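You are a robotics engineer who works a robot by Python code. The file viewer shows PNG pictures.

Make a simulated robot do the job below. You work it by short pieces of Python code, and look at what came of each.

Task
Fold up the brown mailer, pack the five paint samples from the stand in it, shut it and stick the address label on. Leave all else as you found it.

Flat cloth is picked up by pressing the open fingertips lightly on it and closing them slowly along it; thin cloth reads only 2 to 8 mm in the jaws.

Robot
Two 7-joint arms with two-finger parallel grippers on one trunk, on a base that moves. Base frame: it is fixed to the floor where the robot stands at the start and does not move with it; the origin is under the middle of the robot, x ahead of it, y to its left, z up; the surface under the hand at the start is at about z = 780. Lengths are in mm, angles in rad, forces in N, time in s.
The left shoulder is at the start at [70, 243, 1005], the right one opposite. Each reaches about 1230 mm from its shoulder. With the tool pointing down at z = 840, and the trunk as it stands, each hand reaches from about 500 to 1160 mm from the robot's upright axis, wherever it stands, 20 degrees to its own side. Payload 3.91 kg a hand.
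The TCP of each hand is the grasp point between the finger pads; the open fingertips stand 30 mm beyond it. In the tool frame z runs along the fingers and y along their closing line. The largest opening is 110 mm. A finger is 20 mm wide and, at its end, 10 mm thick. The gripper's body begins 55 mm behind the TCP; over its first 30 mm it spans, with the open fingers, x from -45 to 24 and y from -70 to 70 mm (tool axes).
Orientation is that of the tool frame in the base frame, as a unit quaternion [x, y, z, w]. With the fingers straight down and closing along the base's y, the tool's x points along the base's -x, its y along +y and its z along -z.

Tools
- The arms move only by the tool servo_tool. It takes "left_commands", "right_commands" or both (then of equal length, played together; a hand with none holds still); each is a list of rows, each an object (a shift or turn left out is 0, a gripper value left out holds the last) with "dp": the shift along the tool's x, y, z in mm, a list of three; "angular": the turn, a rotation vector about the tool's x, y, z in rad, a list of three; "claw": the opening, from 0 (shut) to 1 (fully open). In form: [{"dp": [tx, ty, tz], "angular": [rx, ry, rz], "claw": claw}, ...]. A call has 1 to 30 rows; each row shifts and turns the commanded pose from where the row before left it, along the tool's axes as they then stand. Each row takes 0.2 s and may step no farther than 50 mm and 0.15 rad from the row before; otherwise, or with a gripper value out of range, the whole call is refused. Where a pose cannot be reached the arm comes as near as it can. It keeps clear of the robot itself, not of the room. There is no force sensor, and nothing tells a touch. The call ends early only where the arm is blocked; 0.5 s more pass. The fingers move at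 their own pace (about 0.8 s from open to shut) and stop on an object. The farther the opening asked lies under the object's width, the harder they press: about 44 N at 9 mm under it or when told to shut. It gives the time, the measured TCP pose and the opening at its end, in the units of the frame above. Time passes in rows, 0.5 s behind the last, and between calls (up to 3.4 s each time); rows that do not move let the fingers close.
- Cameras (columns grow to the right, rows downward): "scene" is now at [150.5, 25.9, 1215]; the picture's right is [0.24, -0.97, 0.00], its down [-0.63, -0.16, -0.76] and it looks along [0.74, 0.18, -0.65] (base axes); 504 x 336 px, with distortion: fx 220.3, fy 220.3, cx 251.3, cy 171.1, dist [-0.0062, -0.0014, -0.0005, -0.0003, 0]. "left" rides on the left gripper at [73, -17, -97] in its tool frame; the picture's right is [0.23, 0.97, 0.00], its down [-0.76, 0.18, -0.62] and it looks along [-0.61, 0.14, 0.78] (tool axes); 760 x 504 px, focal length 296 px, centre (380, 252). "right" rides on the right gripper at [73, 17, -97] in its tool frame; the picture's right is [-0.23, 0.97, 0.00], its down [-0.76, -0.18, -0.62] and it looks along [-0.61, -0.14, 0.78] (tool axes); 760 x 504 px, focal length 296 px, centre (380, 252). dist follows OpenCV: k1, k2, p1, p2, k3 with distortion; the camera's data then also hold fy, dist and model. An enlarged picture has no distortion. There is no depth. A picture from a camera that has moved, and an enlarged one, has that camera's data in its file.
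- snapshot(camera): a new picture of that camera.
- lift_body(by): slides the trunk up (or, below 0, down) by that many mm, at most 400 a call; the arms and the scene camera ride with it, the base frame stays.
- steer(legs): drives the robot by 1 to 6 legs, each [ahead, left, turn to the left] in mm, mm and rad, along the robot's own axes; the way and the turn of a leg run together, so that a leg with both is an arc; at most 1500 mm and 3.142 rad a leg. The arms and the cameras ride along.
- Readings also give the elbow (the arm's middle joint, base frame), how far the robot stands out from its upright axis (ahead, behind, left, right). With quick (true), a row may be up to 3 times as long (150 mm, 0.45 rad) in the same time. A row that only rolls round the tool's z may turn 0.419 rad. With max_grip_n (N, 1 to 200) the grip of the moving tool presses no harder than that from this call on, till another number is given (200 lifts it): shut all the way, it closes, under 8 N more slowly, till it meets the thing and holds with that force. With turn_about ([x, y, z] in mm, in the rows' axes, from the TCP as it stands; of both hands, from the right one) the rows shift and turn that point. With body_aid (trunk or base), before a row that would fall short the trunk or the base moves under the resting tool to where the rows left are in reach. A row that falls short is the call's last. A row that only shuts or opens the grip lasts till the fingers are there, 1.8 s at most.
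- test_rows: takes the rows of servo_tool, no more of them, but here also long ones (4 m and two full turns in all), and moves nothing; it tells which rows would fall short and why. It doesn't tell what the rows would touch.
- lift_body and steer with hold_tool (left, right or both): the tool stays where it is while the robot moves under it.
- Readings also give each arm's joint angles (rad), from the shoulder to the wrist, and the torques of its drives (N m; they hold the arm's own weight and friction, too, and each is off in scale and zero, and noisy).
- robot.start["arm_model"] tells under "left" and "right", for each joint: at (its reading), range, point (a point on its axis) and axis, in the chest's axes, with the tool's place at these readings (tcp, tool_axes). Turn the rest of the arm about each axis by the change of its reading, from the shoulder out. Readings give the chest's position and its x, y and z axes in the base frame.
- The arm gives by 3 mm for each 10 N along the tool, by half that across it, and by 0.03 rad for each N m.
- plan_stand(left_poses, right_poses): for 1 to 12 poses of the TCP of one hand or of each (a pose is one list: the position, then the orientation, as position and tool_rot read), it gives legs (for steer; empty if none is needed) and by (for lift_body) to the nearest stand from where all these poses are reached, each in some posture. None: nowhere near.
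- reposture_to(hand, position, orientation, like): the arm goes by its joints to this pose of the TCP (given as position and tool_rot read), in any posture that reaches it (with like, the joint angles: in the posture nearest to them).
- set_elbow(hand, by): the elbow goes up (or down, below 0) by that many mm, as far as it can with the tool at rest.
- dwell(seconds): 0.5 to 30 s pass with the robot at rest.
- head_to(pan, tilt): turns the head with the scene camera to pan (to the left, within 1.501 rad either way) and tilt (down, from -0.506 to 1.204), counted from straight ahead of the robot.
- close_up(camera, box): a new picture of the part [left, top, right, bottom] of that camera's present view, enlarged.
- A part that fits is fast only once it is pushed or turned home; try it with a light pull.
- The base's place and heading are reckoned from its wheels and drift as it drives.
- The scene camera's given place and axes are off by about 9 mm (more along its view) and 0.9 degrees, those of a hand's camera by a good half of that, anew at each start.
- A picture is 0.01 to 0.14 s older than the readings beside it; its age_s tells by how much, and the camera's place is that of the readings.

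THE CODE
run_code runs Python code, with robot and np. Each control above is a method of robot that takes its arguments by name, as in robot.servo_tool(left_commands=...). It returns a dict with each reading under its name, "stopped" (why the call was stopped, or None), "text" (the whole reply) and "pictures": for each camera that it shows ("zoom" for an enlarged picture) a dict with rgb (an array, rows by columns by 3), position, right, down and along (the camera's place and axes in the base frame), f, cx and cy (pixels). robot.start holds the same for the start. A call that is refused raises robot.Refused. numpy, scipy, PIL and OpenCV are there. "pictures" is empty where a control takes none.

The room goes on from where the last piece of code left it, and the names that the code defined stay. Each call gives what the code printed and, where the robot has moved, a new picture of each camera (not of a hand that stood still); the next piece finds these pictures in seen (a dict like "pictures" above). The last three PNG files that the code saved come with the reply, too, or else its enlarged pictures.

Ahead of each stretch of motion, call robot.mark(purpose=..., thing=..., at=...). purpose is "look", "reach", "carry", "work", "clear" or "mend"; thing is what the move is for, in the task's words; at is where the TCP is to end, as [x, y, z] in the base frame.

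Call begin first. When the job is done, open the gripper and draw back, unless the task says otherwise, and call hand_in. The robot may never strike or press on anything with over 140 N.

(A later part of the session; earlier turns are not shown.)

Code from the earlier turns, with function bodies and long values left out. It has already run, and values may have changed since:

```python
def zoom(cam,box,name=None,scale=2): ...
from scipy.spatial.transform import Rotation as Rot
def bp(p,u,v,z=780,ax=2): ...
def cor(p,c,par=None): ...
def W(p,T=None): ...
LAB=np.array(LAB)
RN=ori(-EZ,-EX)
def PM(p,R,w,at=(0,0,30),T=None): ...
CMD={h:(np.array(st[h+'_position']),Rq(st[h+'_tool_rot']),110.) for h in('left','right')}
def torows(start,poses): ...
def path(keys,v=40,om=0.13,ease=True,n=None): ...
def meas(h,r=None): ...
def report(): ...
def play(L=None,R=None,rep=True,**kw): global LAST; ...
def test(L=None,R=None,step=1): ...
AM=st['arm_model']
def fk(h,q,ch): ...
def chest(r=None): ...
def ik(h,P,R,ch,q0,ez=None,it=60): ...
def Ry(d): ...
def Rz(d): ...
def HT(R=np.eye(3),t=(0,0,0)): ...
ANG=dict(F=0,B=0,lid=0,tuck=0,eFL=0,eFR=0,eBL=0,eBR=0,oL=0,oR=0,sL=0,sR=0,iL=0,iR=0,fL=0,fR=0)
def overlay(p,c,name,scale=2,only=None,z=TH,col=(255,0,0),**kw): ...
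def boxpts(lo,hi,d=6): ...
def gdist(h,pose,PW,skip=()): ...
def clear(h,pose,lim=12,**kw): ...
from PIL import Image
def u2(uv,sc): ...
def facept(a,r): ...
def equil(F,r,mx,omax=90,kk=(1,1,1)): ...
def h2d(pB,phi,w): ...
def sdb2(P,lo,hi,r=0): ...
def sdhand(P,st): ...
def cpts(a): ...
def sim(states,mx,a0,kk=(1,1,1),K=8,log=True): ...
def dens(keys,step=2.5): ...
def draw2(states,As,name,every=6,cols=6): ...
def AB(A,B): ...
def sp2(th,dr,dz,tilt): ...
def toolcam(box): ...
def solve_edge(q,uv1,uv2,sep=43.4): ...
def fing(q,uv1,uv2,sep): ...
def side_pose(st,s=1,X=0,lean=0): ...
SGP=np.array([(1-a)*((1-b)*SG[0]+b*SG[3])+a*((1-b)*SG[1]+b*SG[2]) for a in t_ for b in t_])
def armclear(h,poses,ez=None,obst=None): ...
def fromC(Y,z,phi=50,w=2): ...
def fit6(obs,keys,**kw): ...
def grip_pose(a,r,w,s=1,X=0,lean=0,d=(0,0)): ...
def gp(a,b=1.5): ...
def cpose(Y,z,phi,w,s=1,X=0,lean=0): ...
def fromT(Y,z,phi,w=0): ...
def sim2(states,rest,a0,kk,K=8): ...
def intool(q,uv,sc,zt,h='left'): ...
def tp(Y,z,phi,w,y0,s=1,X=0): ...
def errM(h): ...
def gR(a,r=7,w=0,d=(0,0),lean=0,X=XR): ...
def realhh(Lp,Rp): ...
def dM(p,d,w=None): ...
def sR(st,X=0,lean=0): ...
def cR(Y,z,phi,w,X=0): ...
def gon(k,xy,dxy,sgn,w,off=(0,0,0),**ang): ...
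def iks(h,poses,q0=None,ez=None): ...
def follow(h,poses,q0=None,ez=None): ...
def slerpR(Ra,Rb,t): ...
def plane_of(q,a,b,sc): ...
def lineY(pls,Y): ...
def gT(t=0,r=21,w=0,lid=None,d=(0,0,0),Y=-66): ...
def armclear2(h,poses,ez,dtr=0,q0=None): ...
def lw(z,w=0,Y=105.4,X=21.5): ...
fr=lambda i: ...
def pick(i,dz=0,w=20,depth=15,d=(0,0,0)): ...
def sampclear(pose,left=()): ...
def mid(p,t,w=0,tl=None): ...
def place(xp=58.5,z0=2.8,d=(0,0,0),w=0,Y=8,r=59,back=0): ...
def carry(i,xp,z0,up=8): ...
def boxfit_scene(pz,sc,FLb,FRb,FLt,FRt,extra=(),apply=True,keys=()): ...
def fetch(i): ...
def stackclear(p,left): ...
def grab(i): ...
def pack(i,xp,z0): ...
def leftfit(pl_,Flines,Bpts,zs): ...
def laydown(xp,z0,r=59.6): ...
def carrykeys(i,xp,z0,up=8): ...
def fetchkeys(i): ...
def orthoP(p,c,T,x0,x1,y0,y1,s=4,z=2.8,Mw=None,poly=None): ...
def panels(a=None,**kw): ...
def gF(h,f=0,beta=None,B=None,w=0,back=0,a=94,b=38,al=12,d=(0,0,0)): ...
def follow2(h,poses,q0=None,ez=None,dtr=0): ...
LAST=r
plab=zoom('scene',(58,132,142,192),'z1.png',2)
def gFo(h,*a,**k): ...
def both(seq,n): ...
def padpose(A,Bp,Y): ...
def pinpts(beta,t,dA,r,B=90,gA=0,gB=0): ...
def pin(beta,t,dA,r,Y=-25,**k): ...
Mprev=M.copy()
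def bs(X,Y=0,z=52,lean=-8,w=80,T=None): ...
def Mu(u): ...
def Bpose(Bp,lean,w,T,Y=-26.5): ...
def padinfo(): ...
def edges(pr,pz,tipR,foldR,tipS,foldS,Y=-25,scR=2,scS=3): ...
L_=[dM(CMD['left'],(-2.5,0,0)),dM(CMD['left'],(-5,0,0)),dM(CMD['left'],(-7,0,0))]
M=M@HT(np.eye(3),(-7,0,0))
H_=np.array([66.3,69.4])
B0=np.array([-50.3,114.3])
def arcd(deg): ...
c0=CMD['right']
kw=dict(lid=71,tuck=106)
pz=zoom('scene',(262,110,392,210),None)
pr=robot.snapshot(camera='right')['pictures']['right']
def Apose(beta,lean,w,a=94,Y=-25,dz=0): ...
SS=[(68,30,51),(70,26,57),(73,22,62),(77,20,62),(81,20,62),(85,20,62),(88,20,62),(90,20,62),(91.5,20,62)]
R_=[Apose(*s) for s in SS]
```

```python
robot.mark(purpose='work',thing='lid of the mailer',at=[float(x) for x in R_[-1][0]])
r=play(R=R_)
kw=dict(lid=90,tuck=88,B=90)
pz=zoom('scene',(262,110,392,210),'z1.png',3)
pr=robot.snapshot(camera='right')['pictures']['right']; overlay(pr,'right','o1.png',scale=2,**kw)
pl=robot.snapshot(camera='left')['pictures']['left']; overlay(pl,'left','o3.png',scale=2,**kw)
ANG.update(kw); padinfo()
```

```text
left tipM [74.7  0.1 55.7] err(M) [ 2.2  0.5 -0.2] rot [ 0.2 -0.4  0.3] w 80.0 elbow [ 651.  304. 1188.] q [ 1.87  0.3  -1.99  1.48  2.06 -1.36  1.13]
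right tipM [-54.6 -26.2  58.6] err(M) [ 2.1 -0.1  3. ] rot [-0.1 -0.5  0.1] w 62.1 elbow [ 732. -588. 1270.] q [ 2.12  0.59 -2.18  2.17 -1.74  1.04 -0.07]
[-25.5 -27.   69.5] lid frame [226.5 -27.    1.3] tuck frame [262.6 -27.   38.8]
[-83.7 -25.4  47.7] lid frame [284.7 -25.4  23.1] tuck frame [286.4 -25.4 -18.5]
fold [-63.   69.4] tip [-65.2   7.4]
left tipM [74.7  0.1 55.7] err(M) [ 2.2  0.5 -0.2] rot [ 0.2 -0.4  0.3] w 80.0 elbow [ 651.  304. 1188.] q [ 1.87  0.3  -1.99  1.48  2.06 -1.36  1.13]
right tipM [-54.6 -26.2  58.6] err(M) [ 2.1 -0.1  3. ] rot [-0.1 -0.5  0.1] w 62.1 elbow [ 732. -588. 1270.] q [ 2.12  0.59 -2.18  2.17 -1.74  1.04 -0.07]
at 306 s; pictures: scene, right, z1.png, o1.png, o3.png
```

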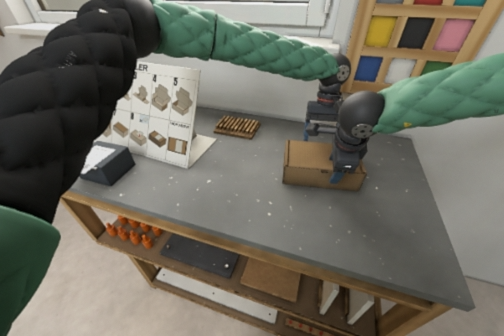

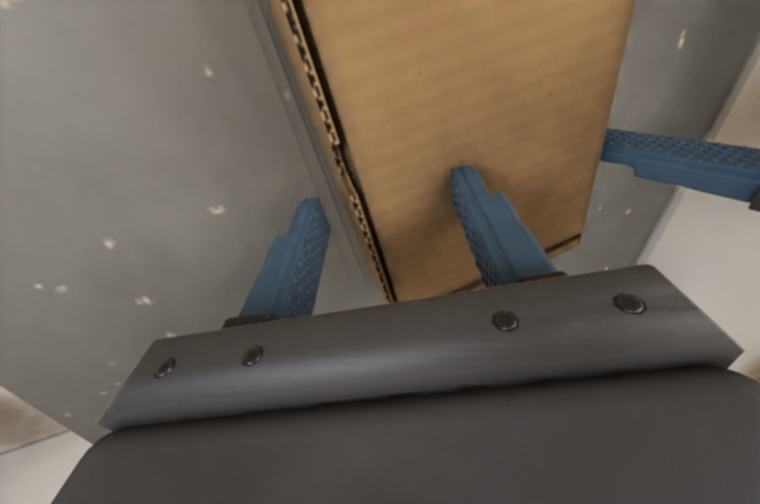

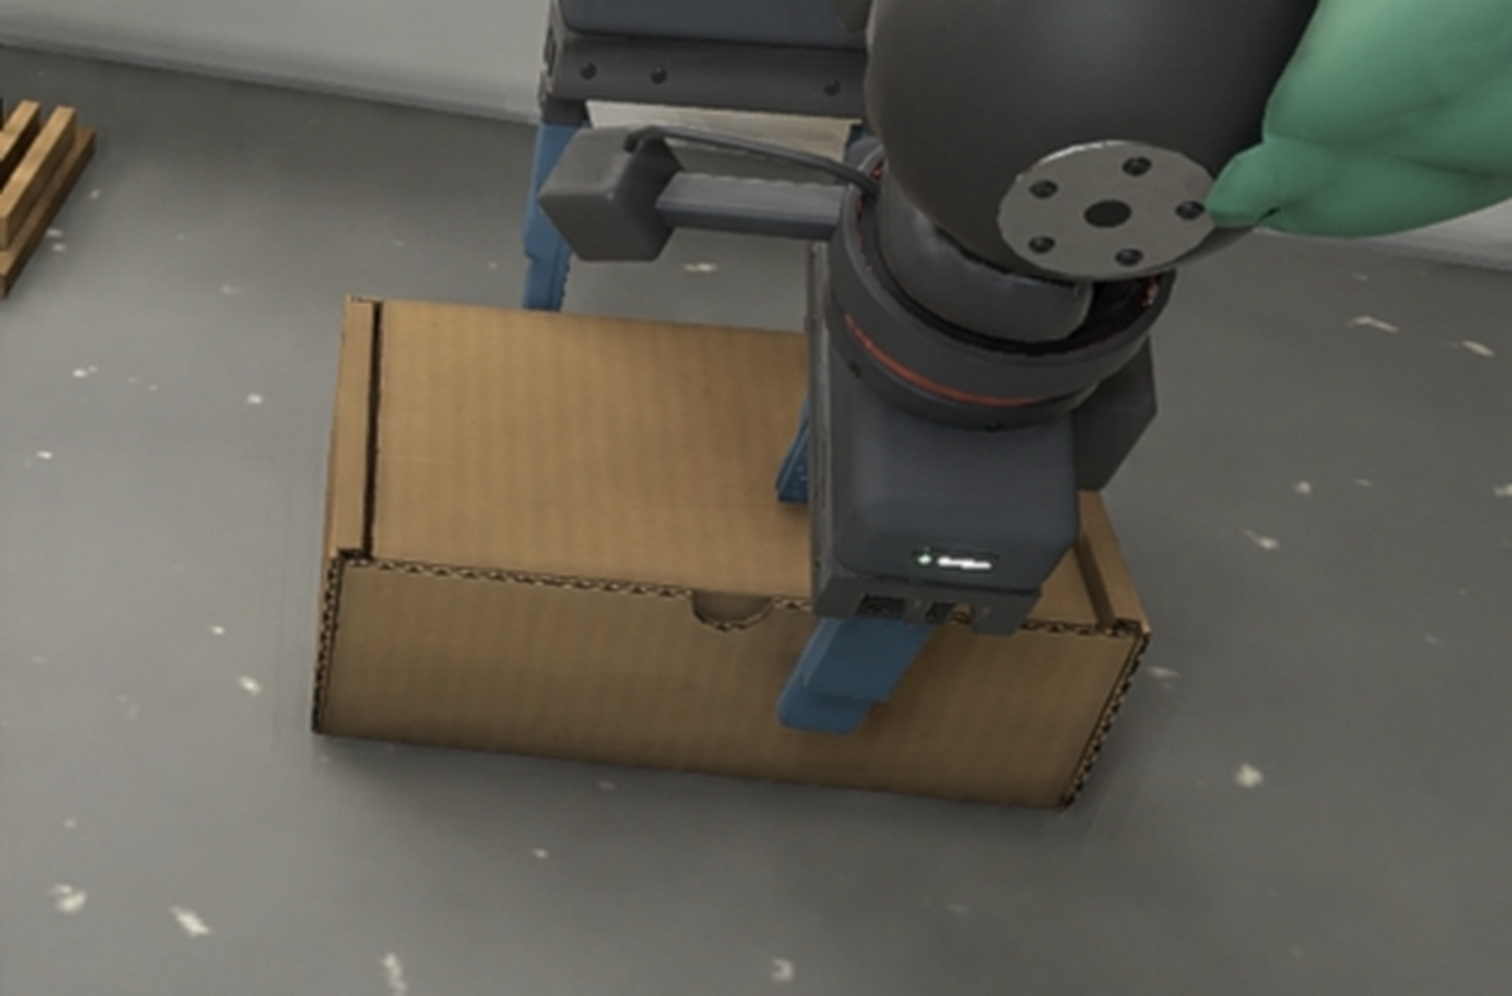

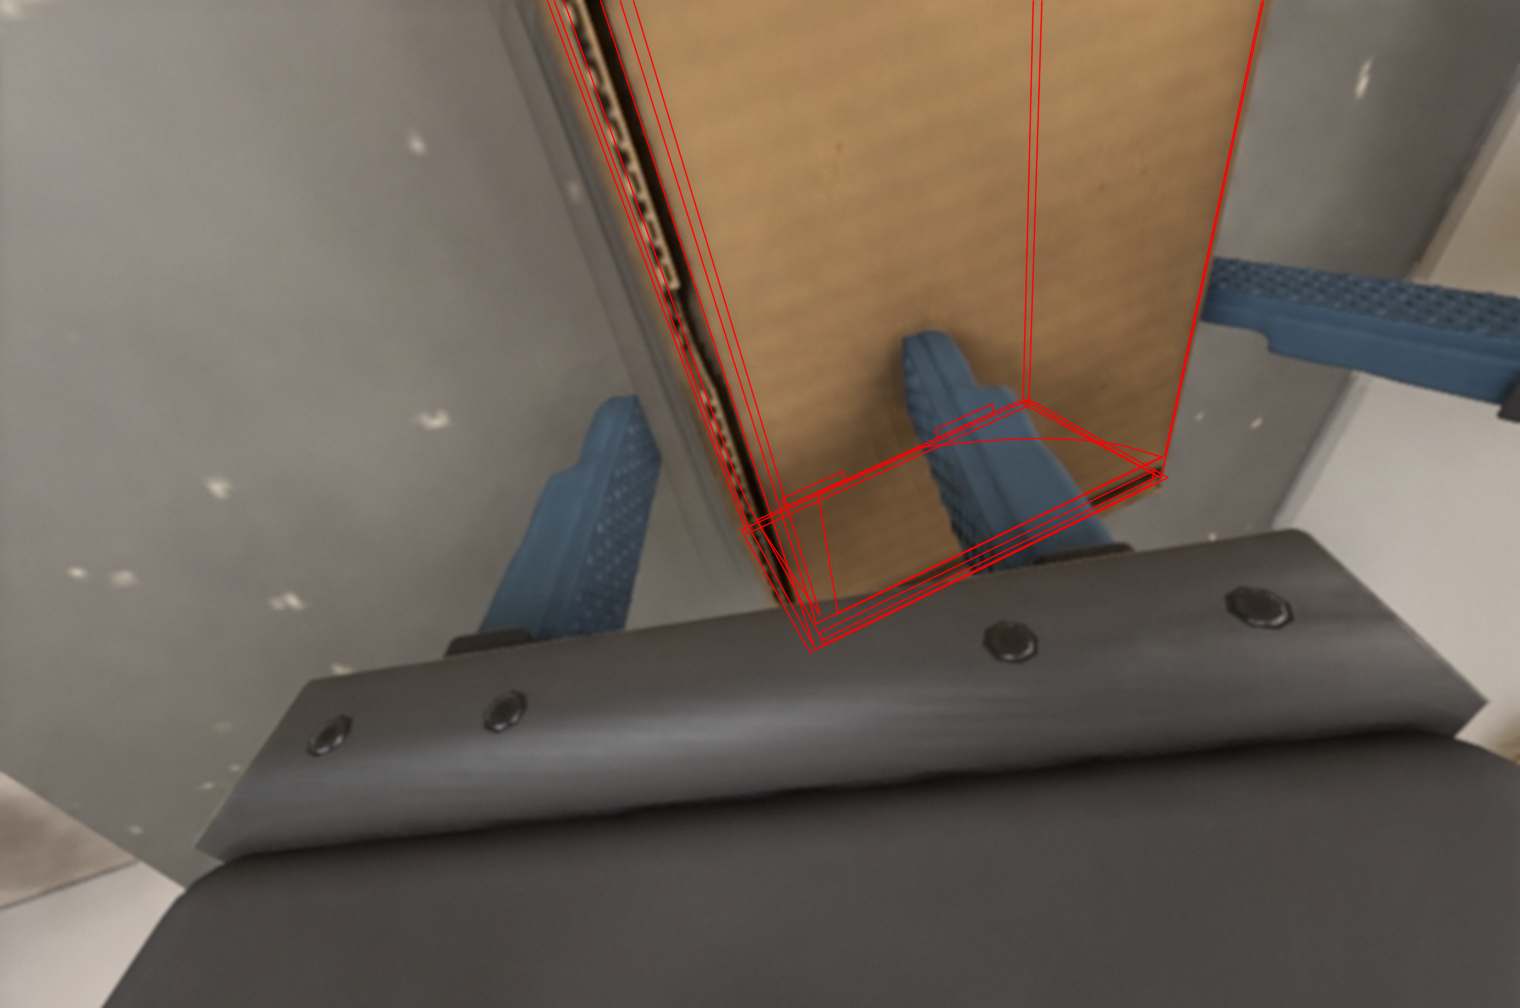

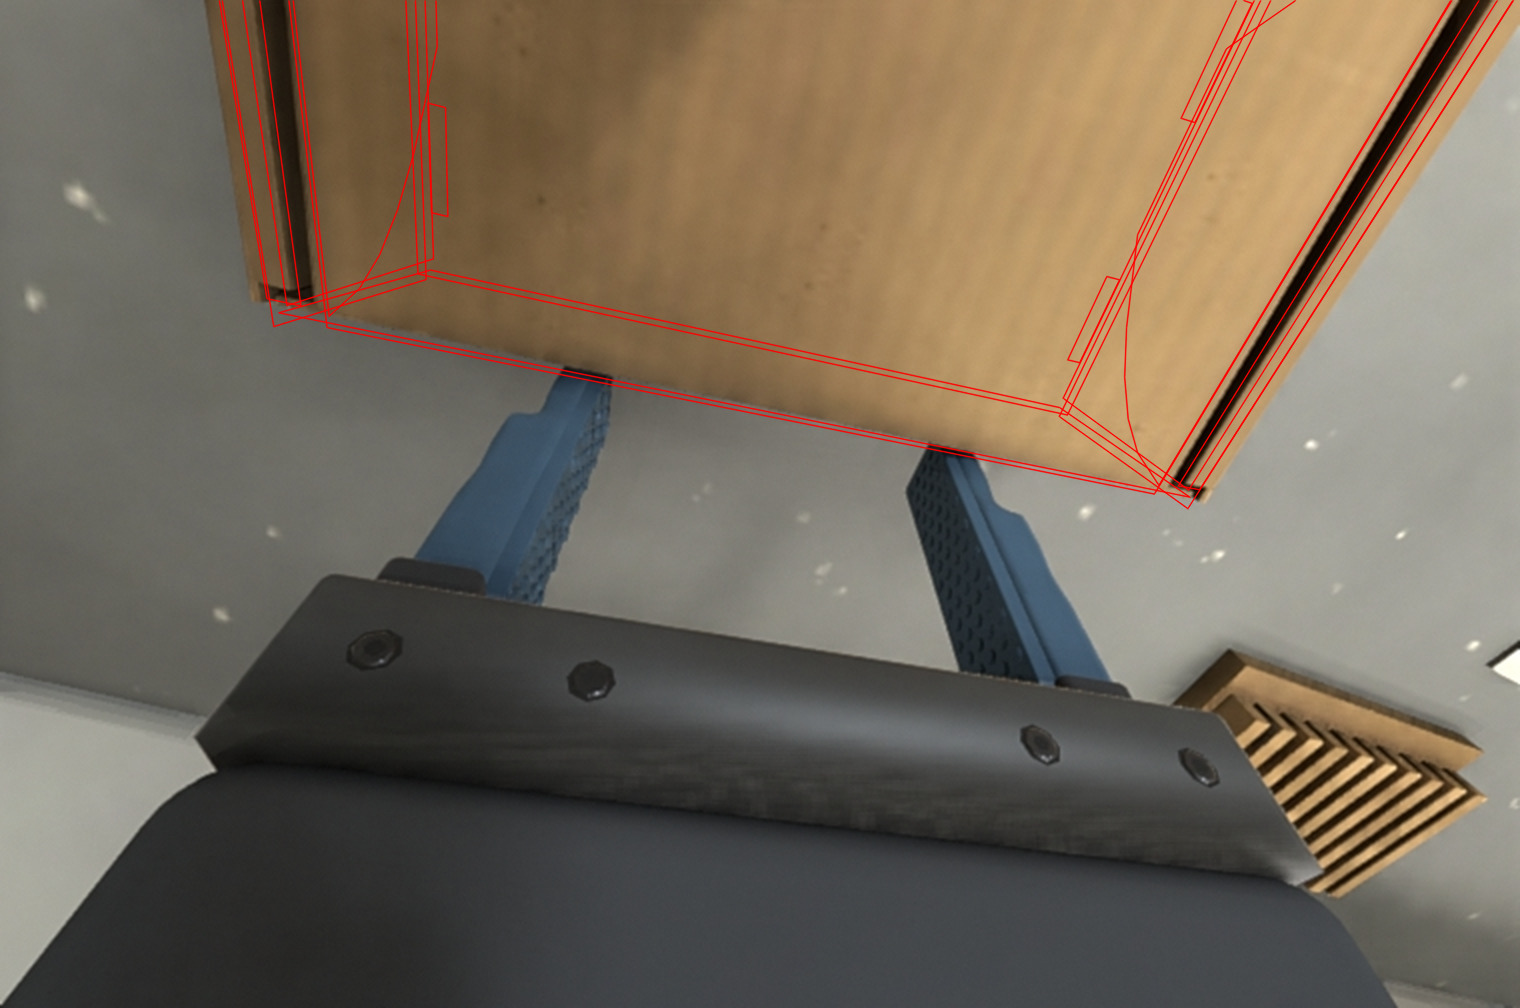

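```python
ANG.update(lid=91.5,tuck=86)
print(np.round(LAB,1))
s_=cor(plab,'scene')
for z in (850,852,854): print(z,[bp(s_,*u2(uv,2),z).round(1).tolist() for uv in [(96,406),(336,467),(683,200),(464,153)]])
print('holder top',[bp(s_,*u2(uv,2),851).round(0).tolist() for uv in [(163,313),(519,400),(818,168),(480,101)]],'foot',[bp(s_,*u2(uv,2),781).round(0).tolist() for uv in [(298,519),(634,603),(902,367)]],'bar',[bp(s_,*u2(uv,2),851).round(0).tolist() for uv in [(151,337),(459,410)]])
```

```text
[[508.9 550.7 851.8]
 [520.4 475.5 851.4]
 [633.5 492.6 852.6]
 [622.  568.3 852.5]]
850 [[513.5, 557.7, 850.0], [525.0, 481.2, 850.0], [639.6, 500.7, 850.0], [628.3, 577.2, 850.0]]
852 [[512.6, 554.3, 852.0], [524.0, 478.1, 852.0], [638.0, 497.5, 852.0], [626.8, 573.6, 852.0]]
854 [[511.6, 550.9, 854.0], [523.0, 475.1, 854.0], [636.4, 494.4, 854.0], [625.3, 570.1, 854.0]]
holder top [[544.0, 579.0, 851.0], [561.0, 462.0, 851.0], [666.0, 478.0, 851.0], [648.0, 596.0, 851.0]] foot [[541.0, 575.0, 781.0], [559.0, 461.0, 781.0], [664.0, 476.0, 781.0]] bar [[536.0, 571.0, 851.0], [552.0, 472.0, 851.0]]
at 306 s; pictures: none, as the robot has not moved
```

```python
LF=HT(Rz(9.2),(517.5,514,853))
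def RH(lean): return Ry(-lean)@Rz(-90)@RN
def LP(x,y=0,z=0,lean=90,w=24): return PM((x,y,z),RH(lean),w,T=LF)
HP=np.vstack([W(boxpts((38,-60,-73),(145,60,0),8),LF),W(boxpts((0,-38,-0.2),(40,38,0.2),4),LF)])
preLab=LP(-22)
Ra=CMD['left'][1]; Rb=preLab[1]
def WP(p,R_,w): return (np.array(p,float)-30*R_[:,2],R_,float(w))
k1=dM(CMD['left'],(8,6,42),74); k2=WP(W((45,150,135)),slerpR(Ra,Rb,0.1),60); k3=WP((700,185,915),slerpR(Ra,Rb,0.25),48); k4=WP((560,350,915),slerpR(Ra,Rb,0.5),36); k5=WP((492,465,885),slerpR(Ra,Rb,0.83),26)
X1=path([CMD['left'],k1,k2,k3,k4,k5,preLab],v=46,om=0.14)
Rup=dM(CMD['right'],(-9,0,26))
o=follow2('left',X1); ac=armclear2('left',X1,None)
for p,a,c in zip(X1,o,ac): print((p[0]+30*p[1][:,2]).round(0),np.round(a,2),'sign',c[0],c[1],'lab',gdist('left',p,HP)[0],'R',realhh(p,Rup),clear('left',p,lim=12))
test(X1,None)
```

```text
[966. -49. 863.] [   1.88    0.3    -1.97    1.45    2.09   -1.4     1.1     0.   1193.92] sign 142 324.9 lab 552.9 R 54.5 {}
[964. -34. 887.] [   1.91    0.32   -1.97    1.46    2.08   -1.42    1.08    0.   1208.93] sign 151 310.1 lab 544.3 R 61.9 {}
[948.  -1. 901.] [   1.95    0.38   -1.99    1.53    2.04   -1.43    1.06    0.   1225.36] sign 154 277.1 lab 511.5 R 57.5 {}
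[923.  40. 910.] [   2.      0.46   -2.01    1.63    2.     -1.43    1.04    0.   1239.75] sign 153 234.7 lab 466.5 R 58.9 {}
[895.  76. 915.] [   2.04    0.53   -2.04    1.73    1.94   -1.43    1.03    0.   1250.1 ] sign 153 196.8 lab 424.5 R 50.9 {}
[867. 100. 915.] [   2.07    0.58   -2.06    1.82    1.89   -1.42    1.03    0.   1257.88] sign 157 172.8 lab 392.2 R 66.4 {}
[832. 119. 915.] [   2.11    0.64   -2.08    1.93    1.83   -1.42    1.05    0.   1265.05] sign 168 155.5 lab 361.8 R 72.1 {}
[795. 136. 915.] [   2.15    0.7    -2.11    2.04    1.77   -1.42    1.06    0.   1270.6 ] sign 184 140.0 lab 333.8 R 82.1 {}
[756. 153. 915.] [   2.19    0.76   -2.13    2.15    1.7    -1.43    1.08    0.   1273.5 ] sign 204 129.6 lab 308.3 R 95.8 {}
[720. 171. 915.] [   2.23    0.82   -2.16    2.25    1.64   -1.45    1.08    0.   1272.67] sign 224 126.3 lab 284.9 R 118.8 {}
[689. 194. 915.] [   2.27    0.89   -2.19    2.34    1.56   -1.47    1.07    0.   1267.59] sign 242 127.2 lab 259.7 R 147.9 {}
[659. 223. 915.] [   2.32    0.97   -2.24    2.43    1.44   -1.51    1.02    0.   1255.4 ] sign 259 133.5 lab 229.8 R 187.2 {}
[631. 256. 916.] [   2.37    1.08   -2.29    2.51    1.32   -1.55    0.95    0.   1231.24] sign 276 147.7 lab 197.3 R 232.9 {}
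[604. 289. 916.] [   2.43    1.22   -2.35    2.58    1.18   -1.59    0.83    0.   1191.29] sign 294 166.4 lab 165.5 R 280.2 {}
[580. 321. 915.] [   2.48    1.38   -2.41    2.64    1.03   -1.64    0.67    0.   1131.89] sign 313 181.2 lab 137.3 R 324.1 {}
[561. 348. 915.] [   2.53    1.57   -2.44    2.68    0.88   -1.67    0.46    0.   1054.96] sign 330 196.1 lab 116.9 R 361.9 {}
[546. 371. 914.] [  2.53   1.77  -2.43   2.71   0.72  -1.65   0.22   0.   967.2 ] sign 347 207.7 lab 103.9 R 396.0 {}
[530. 391. 911.] [  2.49   1.96  -2.38   2.73   0.59  -1.57  -0.03   0.   887.3 ] sign 363 218.5 lab 94.2 R 429.2 {}
[516. 410. 906.] [  2.42   2.14  -2.31   2.73   0.52  -1.41  -0.24   0.   833.23] sign 376 227.5 lab 79.2 R 461.1 {}
[504. 428. 900.] [  2.35   2.27  -2.25   2.71   0.48  -1.2   -0.42   0.   803.44] sign 386 234.1 lab 64.0 R 491.5 {}
[495. 445. 894.] [  2.28   2.37  -2.21   2.68   0.47  -0.98  -0.56   0.   792.43] sign 391 237.6 lab 52.3 R 519.6 {}
[492. 461. 887.] [  2.23   2.43  -2.2    2.63   0.47  -0.77  -0.68   0.   794.21] sign 393 236.7 lab 42.9 R 544.7 {}
[493. 476. 879.] [  2.18   2.46  -2.2    2.57   0.48  -0.56  -0.77   0.   803.55] sign 390 231.6 lab 33.3 R 567.1 {}
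[494. 491. 870.] [  2.13   2.45  -2.22   2.5    0.48  -0.35  -0.86   0.   818.51] sign 386 226.0 lab 27.3 R 589.1 {}
[495. 505. 858.] [  2.09   2.44  -2.23   2.42   0.47  -0.15  -0.92   0.   836.27] sign 382 220.2 lab 24.5 R 601.7 {}
[496. 510. 853.] [  2.07   2.42  -2.24   2.38   0.46  -0.06  -0.94   0.   844.09] sign 379 217.5 lab 25.0 R 607.2 {}
n 26 step 1 left hand would fall short: row 14, 15, 16, 17, 18, 19, 20, 21, 22, 23, 24, 25, 26 (row 14: joint 4 at its end (1 is at the shoulder); short by 38.0 mm and 0.087 rad; another posture of the arm reaches the last pose; with body_aid the robot looks for a place from which the rows are in reach)
at 306 s; pictures: scene
```

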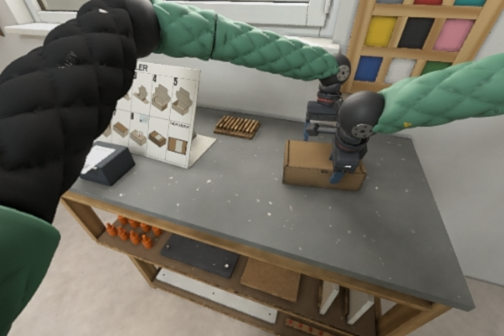

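```python
RNG=np.array(AM['left']['range'])
def margin(o): return np.minimum(o[:,:7]-RNG[:,0],RNG[:,1]-o[:,:7]).min(0).round(2)
def labpath(dtr):
    st=(CMD['left'][0]+np.array([0,0,dtr]),CMD['left'][1],80.); z0=(st[0]+30*st[1][:,2])[2]
    k2=WP((850,105,z0-25),slerpR(Ra,Rb,0.13),64); k3=WP((690,235,0.45*z0+0.55*915),slerpR(Ra,Rb,0.33),48); k4=WP((565,375,925),slerpR(Ra,Rb,0.6),36); k5=WP((497,475,880),slerpR(Ra,Rb,0.88),26)
    return path([st,k2,k3,k4,k5,preLab],v=46,om=0.14)
def boxpose(lean,x=-38,z=85): return PM((x,-19,z),RH(lean),0)
for dtr in (180,240,300):
    X1=labpath(dtr); o=follow2('left',X1,dtr=dtr)
    print(dtr,len(X1),'margins',margin(o),'end',np.round(o[-1],2),'max step',np.abs(np.diff(o[:,:7],axis=0)).max(0).round(2))
    back=path([LP(20),LP(35,0,45,lean=62),WP((555,400,945),Rz(5)@RH(62),0),WP((660,180,945),Rz(10)@RH(62),0),boxpose(62,-70,150),boxpose(62),boxpose(80)],v=46)
    o2=follow2('left',back,q0=o[-1,:7],dtr=dtr); print('   back',margin(o2),np.round(o2[-1],2))
X1=labpath(240); cp,cR=chest(); q=np.array(LAST['left_joint angles'])
for p in X1:
    q,e,pts=ik('left',p[0],p[1],(cp+np.array([0,0,240]),cR),q); print((p[0]+30*p[1][:,2]).round(0),np.round(q,2),'elbow',pts[3].round(),'wrist',pts[5].round(),gdist('left',p,SGP)[0],gdist('left',p,HP)[0])
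```

```text
180 21 margins [ 0.14  0.75 -1.44 -0.09  0.83  0.59  1.82] end [   2.73    1.32   -4.      2.16   -1.35   -1.36    1.18    0.   1316.29] max step [0.45 0.17 0.54 0.11 0.28 0.08 0.19]
   back [ 0.18  0.45 -1.36 -0.12  1.6   0.16  1.75] [   1.67    0.05   -2.37    2.01    0.24   -1.85    0.88    0.   1252.75]
240 21 margins [ 0.49  0.75 -1.14 -0.03  0.83  0.61  1.8 ] end [   2.37    1.41   -3.67    2.06   -1.37   -1.37    1.17    0.   1315.42] max step [0.16 0.11 0.27 0.11 0.27 0.04 0.08]
   back [ 0.45  0.47 -1.2  -0.05  1.57  0.15  1.72] [   1.54    0.07   -2.37    1.93    0.14   -1.85    0.85    0.   1243.98]
300 22 margins [ 0.91  0.75 -0.76  0.04  0.83  0.4   1.75] end [   1.7     1.23   -3.19    1.96   -1.26   -1.61    1.22    0.   1334.47] max step [0.1  0.07 0.12 0.1  0.25 0.04 0.04]
   back [ 0.73  0.45 -1.05  0.04  1.68  0.17  1.67] [   1.45    0.05   -2.4     1.83    0.08   -1.84    0.87    0.   1253.44]
[ 947.  -27. 1074.] [ 1.88  0.35 -2.01  1.53  2.03 -1.36  1.11] elbow [ 646.  322. 1430.] wrist [ 983.  -22. 1291.] 303.8 572.0
[ 922.   13. 1069.] [ 1.91  0.41 -2.04  1.63  1.97 -1.34  1.1 ] elbow [ 624.  354. 1441.] wrist [ 951.    7. 1287.] 261.9 529.0
[ 895.   51. 1063.] [ 1.94  0.48 -2.08  1.73  1.89 -1.32  1.09] elbow [ 600.  384. 1450.] wrist [ 916.   35. 1281.] 222.8 487.2
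[ 867.   86. 1056.] [ 1.98  0.54 -2.12  1.83  1.81 -1.3   1.09] elbow [ 575.  411. 1458.] wrist [ 880.   59. 1274.] 188.5 446.9
[ 838.  118. 1047.] [ 2.01  0.6  -2.17  1.93  1.72 -1.29  1.1 ] elbow [ 550.  435. 1464.] wrist [ 840.   80. 1264.] 161.3 408.6
[ 805.  146. 1036.] [ 2.04  0.66 -2.22  2.03  1.6  -1.28  1.12] elbow [ 525.  456. 1469.] wrist [ 795.   96. 1250.] 142.6 371.4
[ 770.  172. 1022.] [ 2.07  0.71 -2.28  2.14  1.47 -1.27  1.14] elbow [ 501.  476. 1470.] wrist [ 748.  110. 1232.] 132.8 335.4
[ 735.  198. 1007.] [ 2.09  0.76 -2.35  2.24  1.32 -1.28  1.17] elbow [ 477.  495. 1467.] wrist [ 699.  125. 1212.] 131.2 301.0
[702. 225. 993.] [ 2.1   0.82 -2.42  2.33  1.16 -1.3   1.19] elbow [ 452.  515. 1460.] wrist [ 652.  143. 1191.] 136.0 268.2
[671. 254. 979.] [ 2.11  0.88 -2.52  2.41  0.95 -1.33  1.2 ] elbow [ 423.  535. 1448.] wrist [ 603.  163. 1167.] 145.9 234.7
[640. 287. 964.] [ 2.13  0.96 -2.63  2.48  0.71 -1.37  1.18] elbow [ 386.  557. 1431.] wrist [ 552.  186. 1139.] 161.1 199.4
[610. 319. 950.] [ 2.14  1.06 -2.77  2.52  0.45 -1.4   1.13] elbow [ 340.  580. 1409.] wrist [ 503.  213. 1109.] 172.8 164.5
[584. 351. 936.] [ 2.18  1.17 -2.93  2.54  0.18 -1.4   1.06] elbow [ 285.  599. 1384.] wrist [ 457.  242. 1079.] 186.8 131.9
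[563. 378. 924.] [ 2.26  1.28 -3.11  2.53 -0.08 -1.37  0.98] elbow [ 225.  611. 1361.] wrist [ 418.  270. 1049.] 197.5 103.0
[543. 403. 913.] [ 2.42  1.33 -3.38  2.5  -0.33 -1.32  0.96] elbow [ 184.  613. 1355.] wrist [ 381.  298. 1019.] 207.5 80.3
[524. 425. 904.] [ 2.47  1.3  -3.57  2.45 -0.57 -1.33  1.05] elbow [ 186.  611. 1370.] wrist [347. 327. 990.] 217.9 60.8
[508. 446. 895.] [ 2.46  1.29 -3.66  2.39 -0.79 -1.35  1.11] elbow [ 189.  610. 1373.] wrist [318. 358. 961.] 226.0 42.1
[499. 466. 885.] [ 2.44  1.3  -3.71  2.31 -0.97 -1.38  1.14] elbow [ 185.  611. 1366.] wrist [297. 390. 931.] 229.1 33.2
[496. 485. 874.] [ 2.41  1.33 -3.71  2.22 -1.14 -1.38  1.15] elbow [ 175.  613. 1349.] wrist [287. 424. 900.] 225.3 26.3
[496. 503. 860.] [ 2.38  1.38 -3.69  2.11 -1.3  -1.38  1.16] elbow [ 158.  615. 1327.] wrist [280. 459. 868.] 220.1 23.8
[496. 510. 853.] [ 2.37  1.41 -3.67  2.06 -1.37 -1.37  1.17] elbow [ 148.  615. 1315.] wrist [279. 475. 853.] 217.5 25.0
at 306 s; pictures: none, as the robot has not moved
```

```python
def ikl(h,P,R,ch,q0,it=80):
    q=np.array(q0,float); lo=RNG[:,0]+0.01; hi=RNG[:,1]-0.01
    for _ in range(it):
        p,r,pts,axs=fk(h,q,ch); e=np.r_[P-p,300*Rot.from_matrix(R@r.T).as_rotvec()]
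        J=np.vstack([np.cross(axs,p-pts).T,300*axs.T]); free=np.ones(7,bool)
        for k in range(4):
            Jf=J*free; dq=Jf.T@np.linalg.solve(Jf@Jf.T+25*np.eye(6),e)
            bad=free&(((q<=lo+1e-6)&(dq<0))|((q>=hi-1e-6)&(dq>0)))
            if not bad.any(): break
            free&=~bad
        dq*=min(1,0.1/max(1e-9,np.abs(dq).max())); q=np.clip(q+dq,lo,hi)
        if np.abs(dq).max()<1e-4: break
    p,r,pts,axs=fk(h,q,ch); return q,np.linalg.norm(P-p),pts
def follow3(h,poses,q0=None,d=(0,0,0)):
    q=np.array(LAST[h+'_joint angles'] if q0 is None else q0); cp,cR=chest(); ch=(cp+np.array(d,float),cR); out=[]
    for p in poses:
        q,e,pts=ikl(h,p[0],p[1],ch,q); out.append(np.r_[q,e,pts[3]])
    return np.array(out)
back=path([LP(20),LP(35,0,45,lean=62),WP((575,400,945),Rz(5)@RH(55),0),WP((690,180,945),Rz(10)@RH(55),0),boxpose(62,-70,150),boxpose(62),boxpose(80)],v=46)
def rep(nm,X1,d):
    o=follow3('left',X1,d=d); o2=follow3('left',back,q0=o[-1,:7],d=d)
    print(nm,len(X1),'err',o[:,7].max().round(1),o2[:,7].max().round(1),'margins',margin(o),margin(o2)); print('   end',np.round(o[-1],2),'max step',np.abs(np.diff(o[:,:7],axis=0)).max(0).round(2)); print('   box',np.round(o2[-1],2),np.abs(np.diff(o2[:,:7],axis=0)).max(0).round(2))
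for dtr in (240,300): rep(f'trunk {dtr}',labpath(dtr),(0,0,dtr))
for b in (200,300):
    d=-b*np.array([np.cos(.199),np.sin(.199),0]); st=(CMD['left'][0]+d+np.array([0,0,60]),CMD['left'][1],80.)
    X1=path([st,WP((640,130,920),slerpR(Ra,Rb,0.25),56),WP((545,340,915),slerpR(Ra,Rb,0.6),36),WP((497,470,880),slerpR(Ra,Rb,0.88),26),preLab],v=46,om=0.14); rep(f'back {b}',X1,d)
```

```text
trunk 240 21 err 17.1 9.1 margins [0.86 0.73 0.01 0.01 0.83 0.55 1.81] [1.48 0.72 0.07 0.01 1.45 0.24 1.92]
   end [   1.45    1.71   -2.56    2.06   -1.51   -1.08    1.13    0.     20.18  590.89 1265.63] max step [0.09 0.17 0.09 0.11 0.27 0.13 0.15]
   box [  0.63   0.36  -1.36   1.93  -0.7   -1.55  -0.13   0.   459.22 288.82 871.68] [0.23 0.14 0.27 0.08 0.31 0.19 0.25]
trunk 300 22 err 0.0 0.0 margins [0.91 0.75 0.01 0.04 0.83 0.56 1.76] [1.53 0.7  0.05 0.07 1.48 0.23 1.87]
   end [   1.29    1.52   -2.56    1.96   -1.44   -1.3     1.15    0.    115.39  610.95 1306.18] max step [0.1  0.14 0.08 0.1  0.26 0.08 0.11]
   box [   1.09    0.3    -1.96    1.83   -0.36   -1.77    0.4     0.    611.33  290.97 1091.61] [0.07 0.12 0.11 0.09 0.26 0.2  0.23]
back 200 19 err 0.0 0.0 margins [0.55 0.62 0.01 0.11 0.79 0.58 1.91] [0.68 0.71 0.02 0.26 1.89 0.49 2.15]
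   end [   2.32    1.94   -2.56    2.15   -0.61   -0.33    0.27    0.   -217.04  517.01  908.05] max step [0.05 0.17 0.07 0.11 0.27 0.2  0.21]
   box [   1.63    0.31   -1.91    1.78    0.15   -1.52    0.33    0.    478.11  268.59 1065.02] [0.22 0.1  0.24 0.06 0.4  0.1  0.32]
back 300 19 err 0.0 0.0 margins [0.64 0.74 0.01 0.31 0.79 0.57 1.93] [0.53 0.54 0.01 0.48 1.89 0.75 2.26]
   end [   2.16    1.57   -2.56    1.98   -0.85   -0.54    0.77    0.   -180.48  552.89 1036.41] max step [0.05 0.12 0.06 0.08 0.34 0.14 0.22]
   box [   1.84    0.14   -2.23    1.54    0.35   -1.26    0.56    0.    397.48  166.34 1168.61] [0.07 0.09 0.04 0.06 0.43 0.1  0.4 ]
at 306 s; pictures: none, as the robot has not moved
```

```python
S={}
for c in ['scene','left','right']:
    r=robot.snapshot(camera=c); S[c]=r['pictures'][c]
    im=Image.fromarray(S[c]['rgb']); 
    if c=='scene': im=im.resize((im.width*3,im.height*3),Image.LANCZOS)
    else: im=im.resize((im.width*2,im.height*2),Image.LANCZOS)
    im.save(f'cur_{c}.png')
report()
print(LAST['text'])
```

```text
left tipM [74.7  0.1 55.7] err(M) [ 2.2  0.5 -0.2] rot [ 0.2 -0.4  0.3] w 80.0 elbow [ 651.  304. 1188.] q [ 1.87  0.3  -1.99  1.48  2.06 -1.36  1.13]
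right tipM [-54.6 -26.2  58.6] err(M) [ 2.1 -0.1  3. ] rot [-0.1 -0.5  0.1] w 62.1 elbow [ 732. -588. 1270.] q [ 2.12  0.59 -2.18  2.17 -1.74  1.04 -0.07]
t: 306.0
left_position: [968.3, -49.9, 865.2]
left_tool_rot: [-0.151, 0.984, -0.012, -0.092]
left_width: 80.0
left_joint angles: [1.871, 0.302, -1.988, 1.477, 2.063, -1.361, 1.133]
left_joint torques: [79.05, 1.67, 10.31, -5.3, 0.14, 0.18, 0.14]
left_elbow: [650.9, 303.7, 1187.7]
right_position: [837.8, -119.0, 866.7]
right_tool_rot: [0.59, 0.787, 0.142, 0.107]
right_width: 62.1
right_joint angles: [2.115, 0.592, -2.183, 2.173, -1.745, 1.038, -0.072]
right_joint torques: [24.88, -4.82, 11.33, 2.84, -0.6, 0.28, -0.64]
right_elbow: [732.4, -588.3, 1269.6]
right joints allow a turn about the tool's z of: [3.142, -2.967]
trunk travel left (down, up): [-491.0, 449.0]
robot x, y, heading: [161.1, -171.6, 0.199]
stands out: [919.0, 270.0, 464.0, 615.0]
chest position: [170.9, -172.8, 1046.3]
chest axes: [[0.9802, 0.1978, -0.0104], [-0.1978, 0.9802, 0.001], [0.0104, 0.001, 0.9999]]
head pan, tilt: [0.246, 0.7]
at 306 s; pictures: cur_scene.png, cur_left.png, cur_right.png
```

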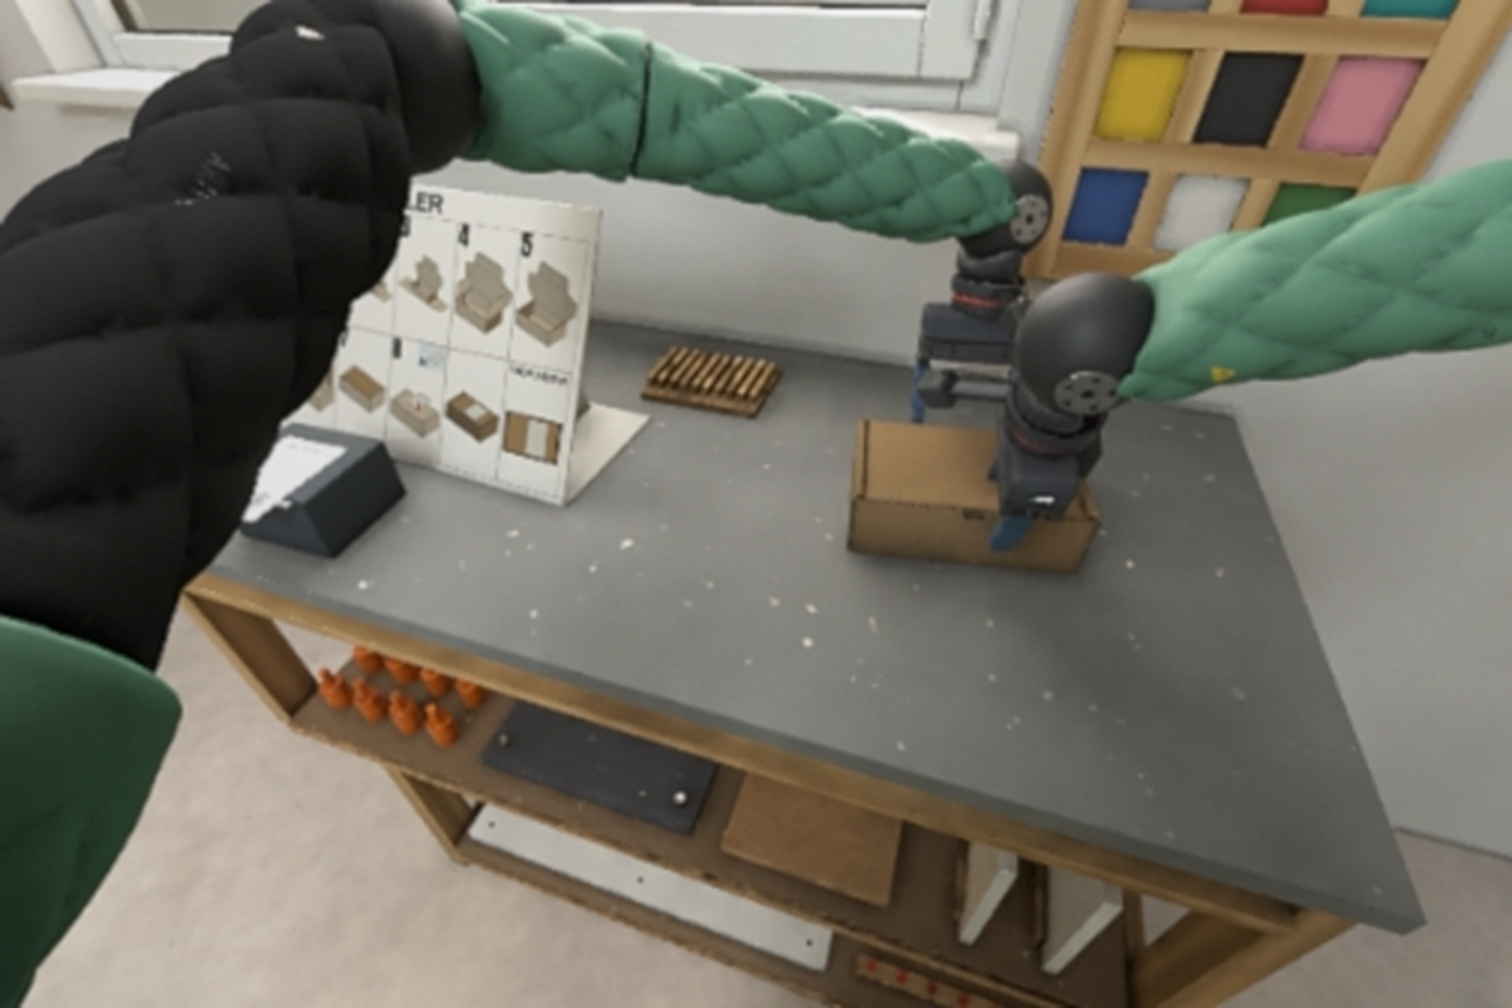

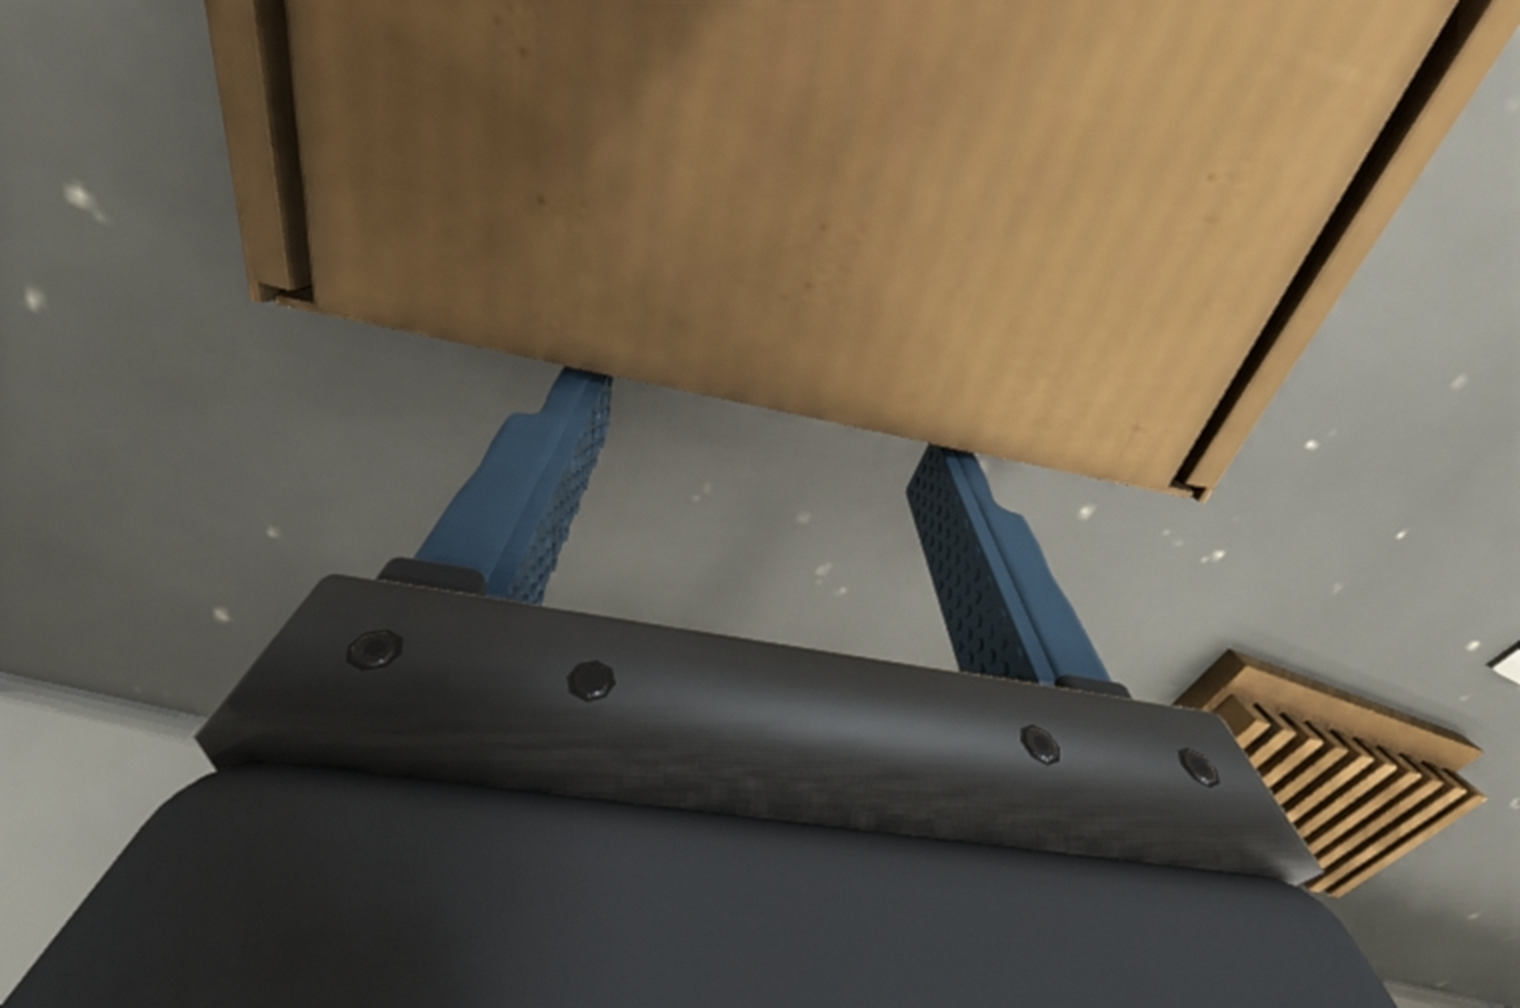

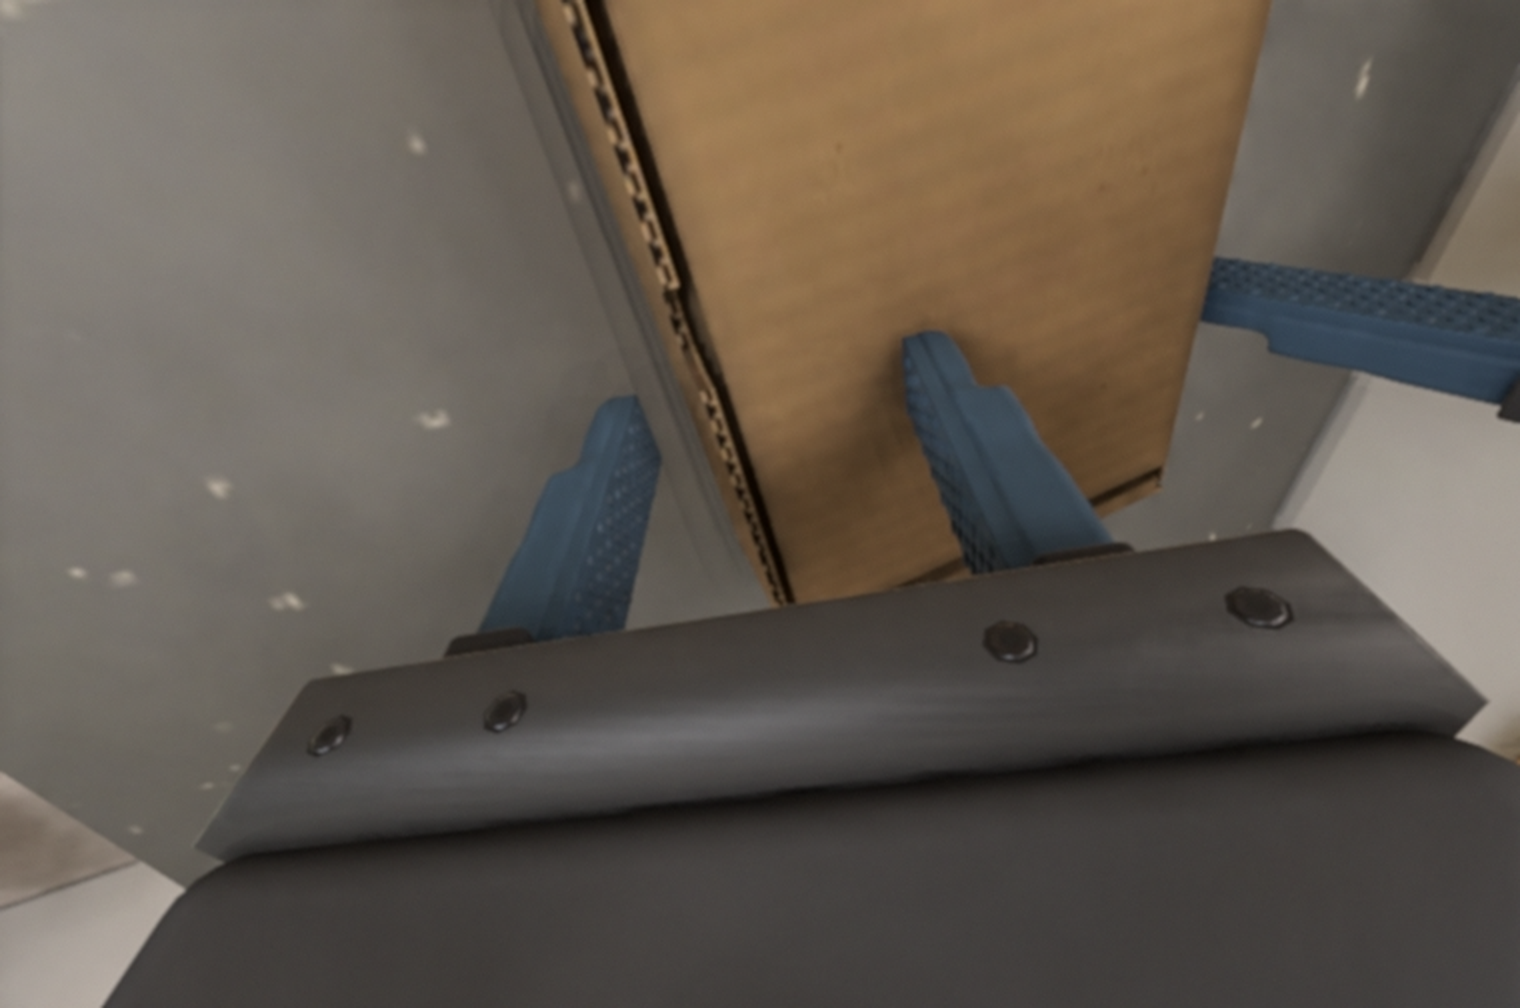

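```python
z1=zoom('scene',[125,108,205,168],'z_sheet.png',2)
z2=zoom('scene',[70,130,150,195],'z_disp.png',2)
print(z1['rgb'].shape)
import os
print(sorted([f for f in os.listdir('.') if f.endswith('.png')],key=os.path.getmtime)[:40])
```

```text
(332, 504, 3)
['c.png', 'b.png', 'a.png', 'scene.png', 'left.png', 'right.png', 'z.png', 'zl2.png', 'sim.png', 'zr.png', 'zs2.png', 'zl.png', 'zs.png', 'now_scene.png', 'now_left.png', 'now_right.png', 's.png', 'z2.png', 'o2.png', 'z1.png', 'o1.png', 'o3.png', 'cur_scene.png', 'cur_left.png', 'cur_right.png', 'z_sheet.png', 'z_disp.png']
at 306 s; pictures: z_sheet.png, z_disp.png
```

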